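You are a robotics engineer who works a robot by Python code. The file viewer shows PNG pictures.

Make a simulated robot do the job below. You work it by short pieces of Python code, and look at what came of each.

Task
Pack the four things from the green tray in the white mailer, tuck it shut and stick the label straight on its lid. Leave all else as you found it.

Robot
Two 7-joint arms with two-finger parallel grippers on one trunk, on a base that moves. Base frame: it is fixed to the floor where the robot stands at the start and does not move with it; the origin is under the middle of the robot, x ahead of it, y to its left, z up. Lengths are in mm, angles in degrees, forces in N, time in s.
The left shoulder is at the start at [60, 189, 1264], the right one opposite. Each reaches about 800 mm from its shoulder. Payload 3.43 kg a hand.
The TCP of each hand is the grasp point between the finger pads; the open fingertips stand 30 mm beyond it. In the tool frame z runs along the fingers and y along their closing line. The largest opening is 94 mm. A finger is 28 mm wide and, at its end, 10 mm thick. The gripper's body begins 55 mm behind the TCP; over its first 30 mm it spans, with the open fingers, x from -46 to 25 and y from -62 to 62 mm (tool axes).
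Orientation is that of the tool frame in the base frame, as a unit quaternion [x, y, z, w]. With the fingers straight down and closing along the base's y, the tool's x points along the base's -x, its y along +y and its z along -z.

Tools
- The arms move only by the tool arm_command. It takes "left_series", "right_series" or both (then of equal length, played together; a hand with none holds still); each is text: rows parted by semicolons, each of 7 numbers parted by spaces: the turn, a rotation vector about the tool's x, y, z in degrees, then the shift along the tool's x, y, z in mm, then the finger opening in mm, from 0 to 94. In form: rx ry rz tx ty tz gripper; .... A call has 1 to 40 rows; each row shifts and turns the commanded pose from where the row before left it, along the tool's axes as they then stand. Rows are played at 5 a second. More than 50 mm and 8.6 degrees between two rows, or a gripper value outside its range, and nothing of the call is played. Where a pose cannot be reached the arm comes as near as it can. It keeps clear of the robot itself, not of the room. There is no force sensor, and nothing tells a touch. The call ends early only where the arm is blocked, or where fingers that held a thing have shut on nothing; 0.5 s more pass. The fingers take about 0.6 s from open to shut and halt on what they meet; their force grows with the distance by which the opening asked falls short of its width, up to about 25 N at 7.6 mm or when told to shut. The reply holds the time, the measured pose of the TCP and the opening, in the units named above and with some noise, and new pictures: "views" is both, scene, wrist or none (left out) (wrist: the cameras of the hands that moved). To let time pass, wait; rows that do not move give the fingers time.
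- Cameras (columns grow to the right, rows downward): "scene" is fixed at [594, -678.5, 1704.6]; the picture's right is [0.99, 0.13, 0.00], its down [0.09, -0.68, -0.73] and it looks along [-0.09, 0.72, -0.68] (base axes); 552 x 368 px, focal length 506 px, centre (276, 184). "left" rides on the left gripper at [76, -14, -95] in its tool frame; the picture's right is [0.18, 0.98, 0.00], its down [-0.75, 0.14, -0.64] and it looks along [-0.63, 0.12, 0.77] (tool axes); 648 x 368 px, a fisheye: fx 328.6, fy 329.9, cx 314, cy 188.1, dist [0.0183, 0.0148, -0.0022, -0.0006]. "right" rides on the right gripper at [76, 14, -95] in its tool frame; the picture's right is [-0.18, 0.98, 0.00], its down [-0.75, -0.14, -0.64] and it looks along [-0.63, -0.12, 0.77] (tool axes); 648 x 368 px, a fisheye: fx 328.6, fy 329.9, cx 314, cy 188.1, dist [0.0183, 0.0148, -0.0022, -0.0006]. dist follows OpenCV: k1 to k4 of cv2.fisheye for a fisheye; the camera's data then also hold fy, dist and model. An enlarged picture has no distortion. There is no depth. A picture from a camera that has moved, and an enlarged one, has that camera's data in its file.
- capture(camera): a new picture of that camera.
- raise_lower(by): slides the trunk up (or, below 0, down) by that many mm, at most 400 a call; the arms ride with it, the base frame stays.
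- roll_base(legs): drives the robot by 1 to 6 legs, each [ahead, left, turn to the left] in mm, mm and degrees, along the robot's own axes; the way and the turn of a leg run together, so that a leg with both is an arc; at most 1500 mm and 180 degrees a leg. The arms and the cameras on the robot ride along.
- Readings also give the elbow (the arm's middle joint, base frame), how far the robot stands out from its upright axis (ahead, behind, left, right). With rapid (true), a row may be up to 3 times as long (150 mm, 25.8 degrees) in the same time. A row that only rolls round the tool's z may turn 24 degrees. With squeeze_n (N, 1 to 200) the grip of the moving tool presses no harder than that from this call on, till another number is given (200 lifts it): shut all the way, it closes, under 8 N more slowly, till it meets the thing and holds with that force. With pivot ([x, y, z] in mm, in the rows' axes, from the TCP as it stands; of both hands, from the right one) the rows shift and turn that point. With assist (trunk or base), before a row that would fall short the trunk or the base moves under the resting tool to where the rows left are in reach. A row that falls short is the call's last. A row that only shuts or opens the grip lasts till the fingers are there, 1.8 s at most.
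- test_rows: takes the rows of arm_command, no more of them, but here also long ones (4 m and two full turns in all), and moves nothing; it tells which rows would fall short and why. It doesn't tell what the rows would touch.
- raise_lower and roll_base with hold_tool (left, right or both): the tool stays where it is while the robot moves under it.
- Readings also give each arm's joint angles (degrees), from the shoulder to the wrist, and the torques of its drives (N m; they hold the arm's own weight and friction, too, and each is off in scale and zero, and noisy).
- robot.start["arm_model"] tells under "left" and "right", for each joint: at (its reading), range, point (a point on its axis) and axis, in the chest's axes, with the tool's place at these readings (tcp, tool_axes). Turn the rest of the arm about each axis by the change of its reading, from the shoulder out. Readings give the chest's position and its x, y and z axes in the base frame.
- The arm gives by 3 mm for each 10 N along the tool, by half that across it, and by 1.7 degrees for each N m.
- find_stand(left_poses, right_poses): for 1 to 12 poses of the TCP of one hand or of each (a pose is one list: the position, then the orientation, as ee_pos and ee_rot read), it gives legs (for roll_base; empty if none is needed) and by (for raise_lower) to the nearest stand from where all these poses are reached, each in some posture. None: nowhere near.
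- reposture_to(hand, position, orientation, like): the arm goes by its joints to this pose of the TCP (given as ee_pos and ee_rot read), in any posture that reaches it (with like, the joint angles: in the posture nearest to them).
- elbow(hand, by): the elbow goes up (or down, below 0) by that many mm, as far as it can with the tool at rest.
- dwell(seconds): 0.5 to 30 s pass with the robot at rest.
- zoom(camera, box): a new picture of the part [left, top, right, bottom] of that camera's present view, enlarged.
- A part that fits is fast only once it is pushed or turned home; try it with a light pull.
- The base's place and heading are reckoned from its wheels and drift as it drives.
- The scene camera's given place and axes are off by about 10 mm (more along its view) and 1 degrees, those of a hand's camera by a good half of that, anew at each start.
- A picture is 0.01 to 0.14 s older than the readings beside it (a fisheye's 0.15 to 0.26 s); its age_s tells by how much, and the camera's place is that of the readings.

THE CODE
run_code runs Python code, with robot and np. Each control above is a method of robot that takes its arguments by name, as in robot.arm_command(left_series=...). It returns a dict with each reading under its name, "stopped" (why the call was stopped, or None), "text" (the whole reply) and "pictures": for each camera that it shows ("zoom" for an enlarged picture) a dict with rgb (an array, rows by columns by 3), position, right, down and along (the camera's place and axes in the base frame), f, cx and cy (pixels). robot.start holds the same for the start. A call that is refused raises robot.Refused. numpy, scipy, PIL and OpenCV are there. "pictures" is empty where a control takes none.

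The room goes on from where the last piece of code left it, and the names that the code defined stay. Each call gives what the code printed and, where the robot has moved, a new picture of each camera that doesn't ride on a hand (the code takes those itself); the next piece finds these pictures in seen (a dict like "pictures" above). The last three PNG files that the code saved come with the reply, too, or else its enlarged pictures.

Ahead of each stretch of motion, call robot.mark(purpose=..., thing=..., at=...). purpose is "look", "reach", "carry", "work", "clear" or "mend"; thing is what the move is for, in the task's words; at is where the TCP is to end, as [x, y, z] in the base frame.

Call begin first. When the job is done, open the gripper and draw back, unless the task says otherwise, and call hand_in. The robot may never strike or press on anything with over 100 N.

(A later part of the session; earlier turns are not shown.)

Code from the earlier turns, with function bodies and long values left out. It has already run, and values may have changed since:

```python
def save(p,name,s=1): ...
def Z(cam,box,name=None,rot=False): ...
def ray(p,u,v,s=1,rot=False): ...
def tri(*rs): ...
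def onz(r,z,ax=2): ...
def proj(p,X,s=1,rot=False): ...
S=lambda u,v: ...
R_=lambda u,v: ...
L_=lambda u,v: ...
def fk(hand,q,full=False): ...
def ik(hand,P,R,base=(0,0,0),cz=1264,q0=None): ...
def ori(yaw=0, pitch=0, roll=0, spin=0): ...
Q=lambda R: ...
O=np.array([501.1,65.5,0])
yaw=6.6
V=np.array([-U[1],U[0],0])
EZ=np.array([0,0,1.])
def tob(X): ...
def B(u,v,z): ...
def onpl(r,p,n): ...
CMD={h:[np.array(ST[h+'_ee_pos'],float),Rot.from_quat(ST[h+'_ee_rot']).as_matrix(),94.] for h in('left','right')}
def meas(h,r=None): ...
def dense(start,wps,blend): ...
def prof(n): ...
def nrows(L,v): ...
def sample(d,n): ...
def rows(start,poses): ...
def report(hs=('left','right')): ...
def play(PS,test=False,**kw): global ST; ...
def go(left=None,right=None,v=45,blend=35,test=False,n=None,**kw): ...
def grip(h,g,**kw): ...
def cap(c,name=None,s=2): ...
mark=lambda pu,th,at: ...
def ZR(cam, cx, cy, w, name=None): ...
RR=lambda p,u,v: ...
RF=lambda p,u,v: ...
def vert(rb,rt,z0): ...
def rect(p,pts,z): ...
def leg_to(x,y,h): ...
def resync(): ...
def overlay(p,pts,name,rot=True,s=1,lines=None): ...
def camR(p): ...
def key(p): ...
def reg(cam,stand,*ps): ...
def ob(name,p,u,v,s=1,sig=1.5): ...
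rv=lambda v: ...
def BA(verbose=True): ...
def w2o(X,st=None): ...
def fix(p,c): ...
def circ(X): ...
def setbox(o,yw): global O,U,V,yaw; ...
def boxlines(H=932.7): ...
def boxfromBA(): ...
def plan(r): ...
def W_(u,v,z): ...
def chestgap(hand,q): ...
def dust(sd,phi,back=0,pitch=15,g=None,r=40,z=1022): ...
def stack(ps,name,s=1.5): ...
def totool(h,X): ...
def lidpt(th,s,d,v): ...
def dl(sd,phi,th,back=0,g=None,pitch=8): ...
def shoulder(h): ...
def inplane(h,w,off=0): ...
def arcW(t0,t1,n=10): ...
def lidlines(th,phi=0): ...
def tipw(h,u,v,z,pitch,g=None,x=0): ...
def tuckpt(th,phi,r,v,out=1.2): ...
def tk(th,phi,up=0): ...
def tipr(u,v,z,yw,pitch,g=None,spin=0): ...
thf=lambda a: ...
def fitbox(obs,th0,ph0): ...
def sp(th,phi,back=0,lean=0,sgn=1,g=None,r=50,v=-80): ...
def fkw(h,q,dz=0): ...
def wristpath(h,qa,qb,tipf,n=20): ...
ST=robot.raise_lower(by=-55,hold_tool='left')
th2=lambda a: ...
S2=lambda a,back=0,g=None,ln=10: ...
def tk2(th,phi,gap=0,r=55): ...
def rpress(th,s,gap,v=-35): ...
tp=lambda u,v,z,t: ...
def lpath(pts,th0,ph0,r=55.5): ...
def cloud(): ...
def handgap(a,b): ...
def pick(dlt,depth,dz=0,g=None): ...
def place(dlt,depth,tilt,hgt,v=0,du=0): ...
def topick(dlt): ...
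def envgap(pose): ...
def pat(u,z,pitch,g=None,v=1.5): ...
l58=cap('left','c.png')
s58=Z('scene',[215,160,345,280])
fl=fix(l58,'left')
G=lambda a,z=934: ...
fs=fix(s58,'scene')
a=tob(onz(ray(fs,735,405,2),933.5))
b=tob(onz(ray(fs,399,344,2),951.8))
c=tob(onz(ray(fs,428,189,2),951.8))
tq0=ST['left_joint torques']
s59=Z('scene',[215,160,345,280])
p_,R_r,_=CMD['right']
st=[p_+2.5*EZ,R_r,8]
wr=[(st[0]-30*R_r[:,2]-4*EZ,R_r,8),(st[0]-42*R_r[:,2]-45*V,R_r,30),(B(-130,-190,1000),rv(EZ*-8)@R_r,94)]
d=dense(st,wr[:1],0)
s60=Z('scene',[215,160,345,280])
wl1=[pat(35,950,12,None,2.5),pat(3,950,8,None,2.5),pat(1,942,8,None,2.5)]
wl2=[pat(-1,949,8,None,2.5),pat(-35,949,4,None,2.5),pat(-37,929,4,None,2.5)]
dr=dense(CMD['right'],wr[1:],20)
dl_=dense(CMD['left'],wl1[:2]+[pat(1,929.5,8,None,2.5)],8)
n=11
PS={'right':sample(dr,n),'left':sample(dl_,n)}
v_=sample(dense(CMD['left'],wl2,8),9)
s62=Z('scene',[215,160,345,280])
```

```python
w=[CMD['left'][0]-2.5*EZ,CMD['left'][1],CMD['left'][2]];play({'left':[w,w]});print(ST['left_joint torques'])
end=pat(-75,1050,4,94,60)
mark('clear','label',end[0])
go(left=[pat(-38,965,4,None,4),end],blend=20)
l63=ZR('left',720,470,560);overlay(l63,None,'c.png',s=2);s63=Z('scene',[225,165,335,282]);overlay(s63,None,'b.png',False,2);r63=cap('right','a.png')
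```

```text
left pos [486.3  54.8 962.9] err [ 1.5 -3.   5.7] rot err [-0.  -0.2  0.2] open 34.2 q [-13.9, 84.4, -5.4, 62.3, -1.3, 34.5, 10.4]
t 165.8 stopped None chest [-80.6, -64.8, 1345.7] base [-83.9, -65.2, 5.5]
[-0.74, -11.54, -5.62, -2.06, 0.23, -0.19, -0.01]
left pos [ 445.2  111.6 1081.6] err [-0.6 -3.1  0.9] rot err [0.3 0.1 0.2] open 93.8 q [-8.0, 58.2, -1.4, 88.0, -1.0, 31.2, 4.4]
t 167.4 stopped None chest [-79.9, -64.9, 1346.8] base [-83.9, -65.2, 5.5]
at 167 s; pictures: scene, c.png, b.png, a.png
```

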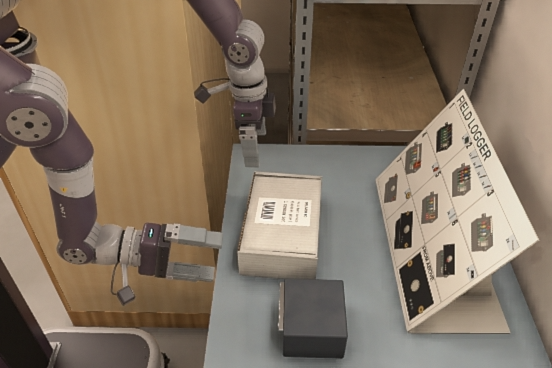

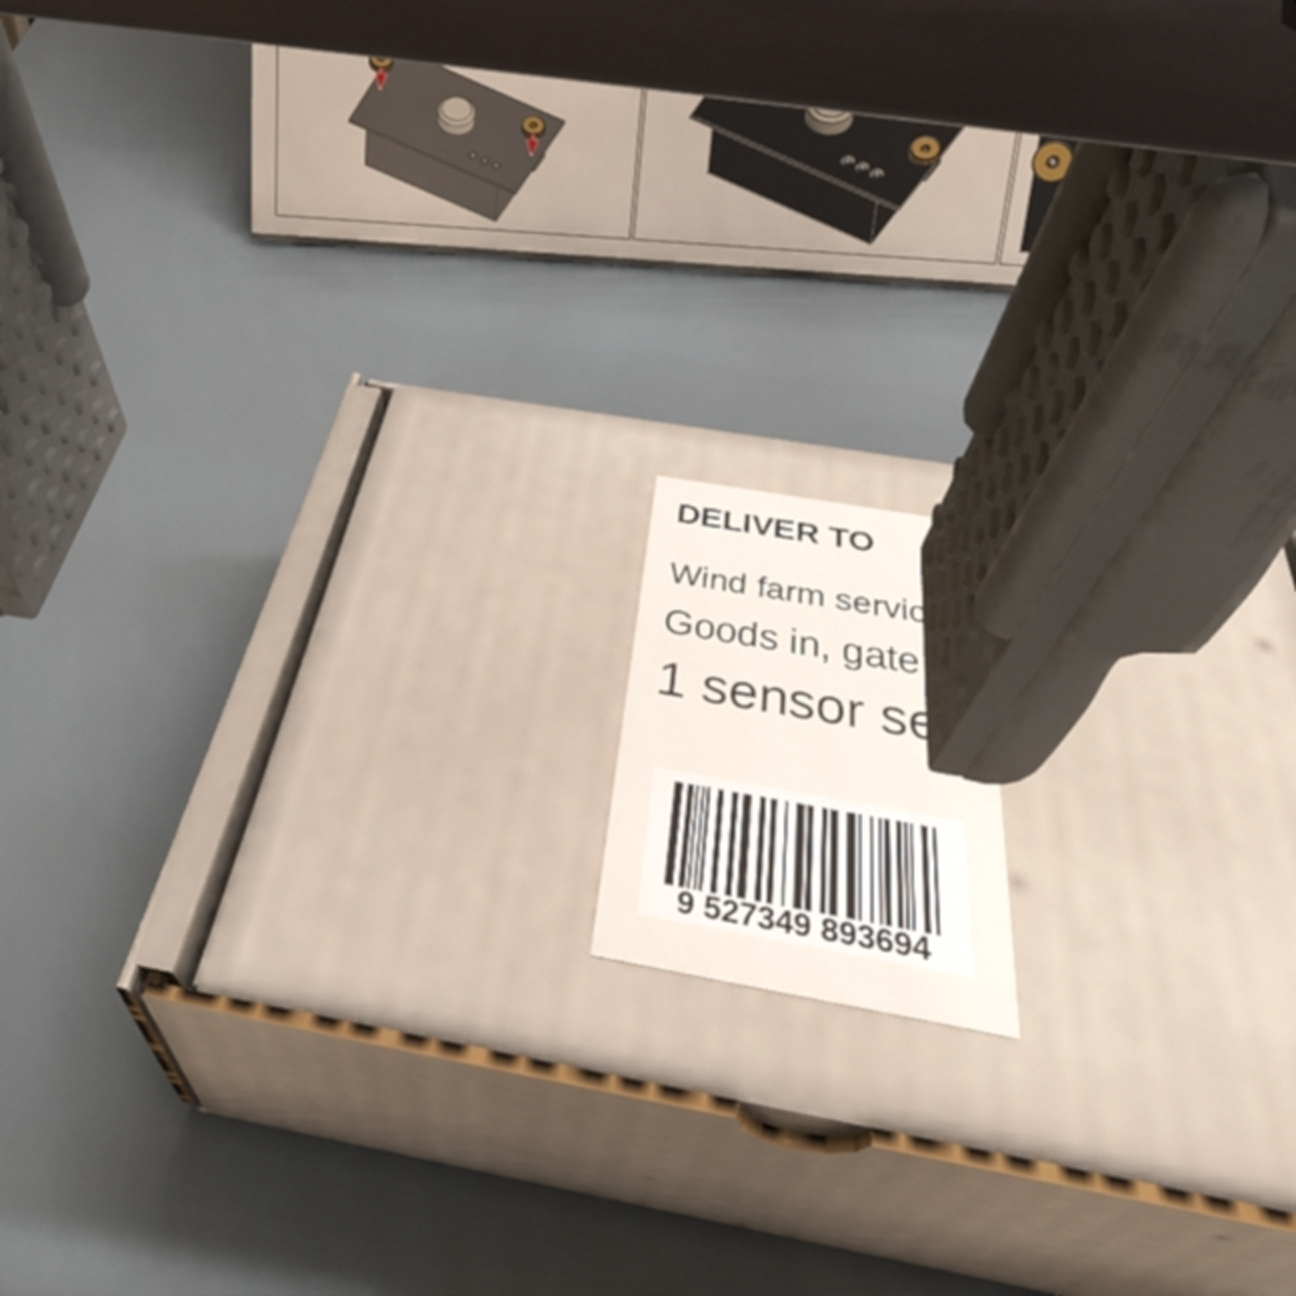

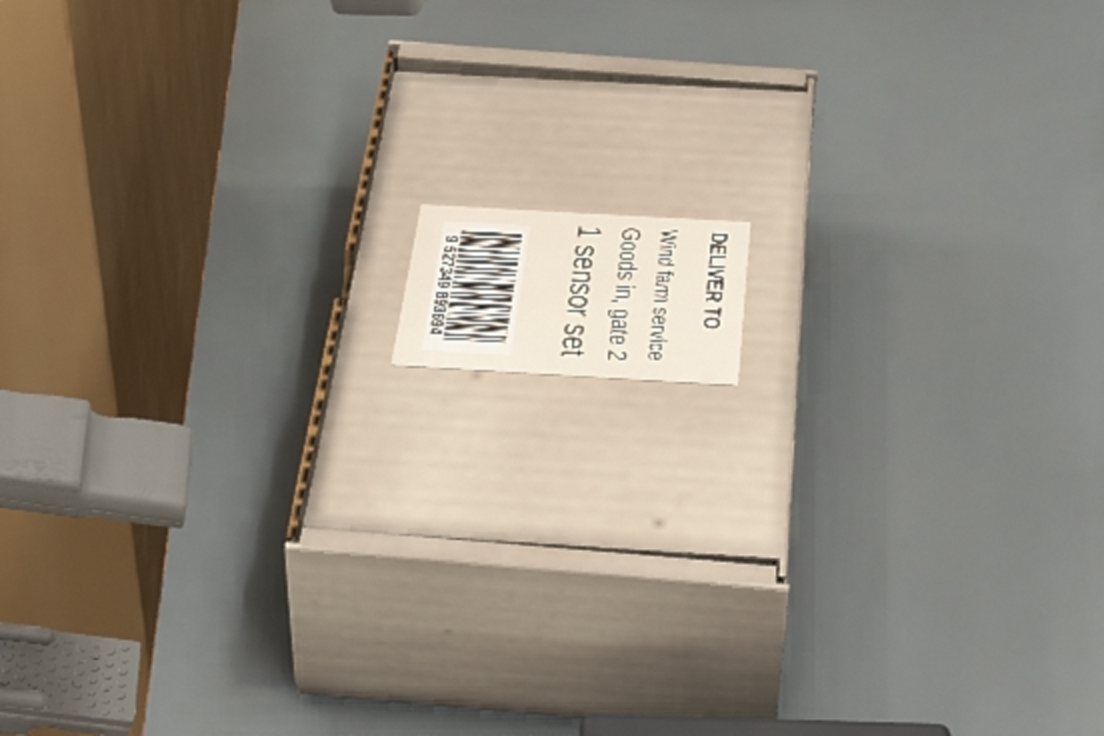

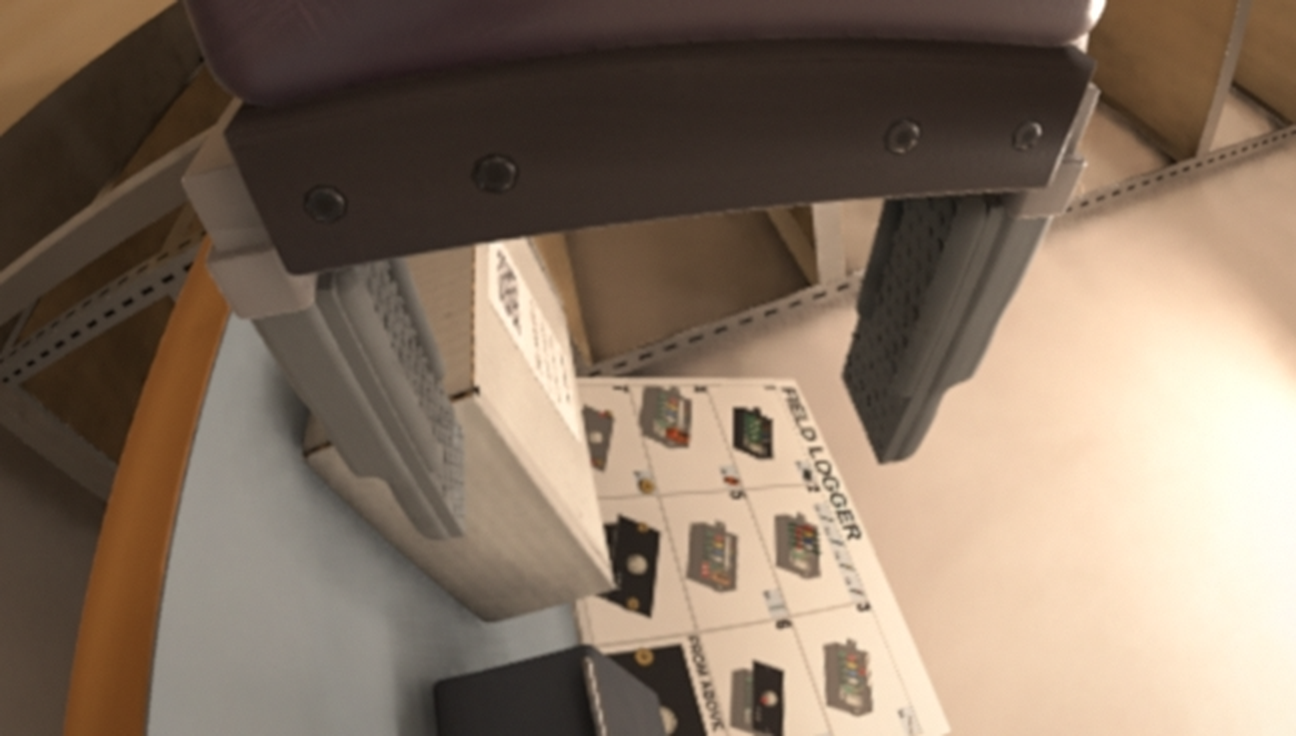

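```python
ST=robot.dwell(seconds=4)
s64=Z('scene',[225,165,335,282]);overlay(s64,None,'b.png',False,2);r64=ZR('right',540,360,260,'a.png')
fl=fix(l63,'left');A,Bq,C=[tob(onz(RF(fl,*a),z)) for a,z in [((657,475),934),((590,956),931.5),((1020,1039),931.5)]]
D,E,F=[tob(onz(RF(fl,*a),934)) for a in [(354,373),(117,988),(1290,1229)]]
ang=lambda d:np.degrees(np.arctan2(d[1],d[0]))
print(A,Bq,C,'label vs side wall',ang(A-Bq)-ang(D-E),'box moved',np.linalg.norm(O[:2]-[500,57.3]),yaw-5.64)
```

```text
[ 58.   40.1 934. ] [-57.2  40.2 931.5] [-57.2 -35.9 931.5] label vs side wall -0.016933671265631632 box moved 12.547225112539698 -4.675133182543878
at 171 s; pictures: scene, b.png, a.png
```

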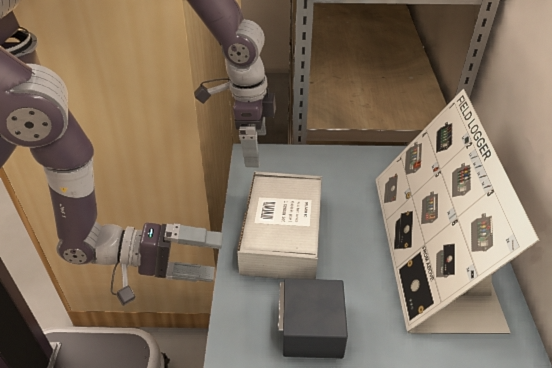

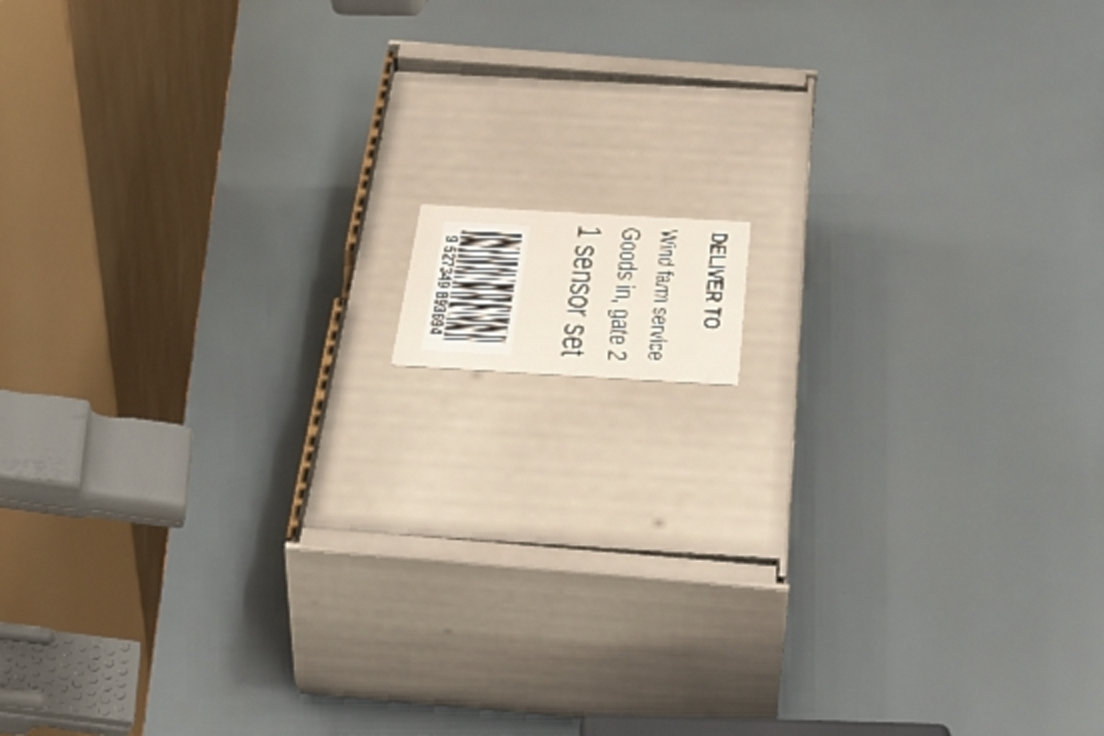

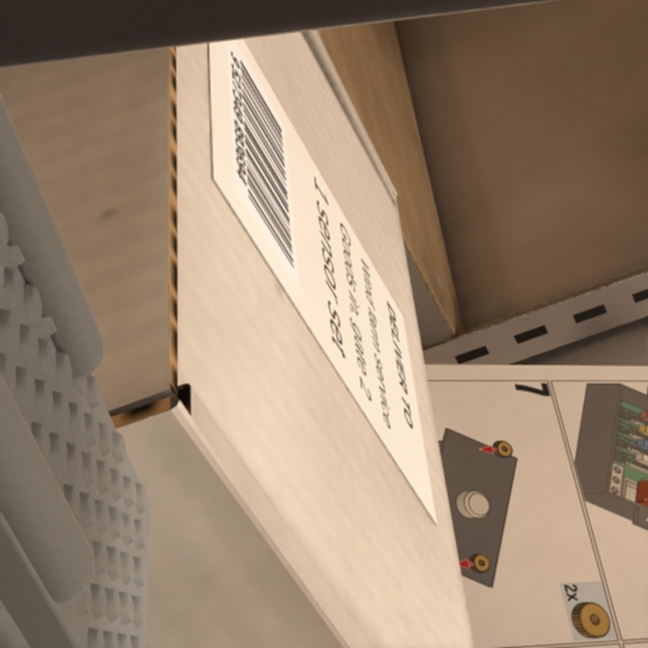

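Request:
hand_in()

```text
Handed in.
```

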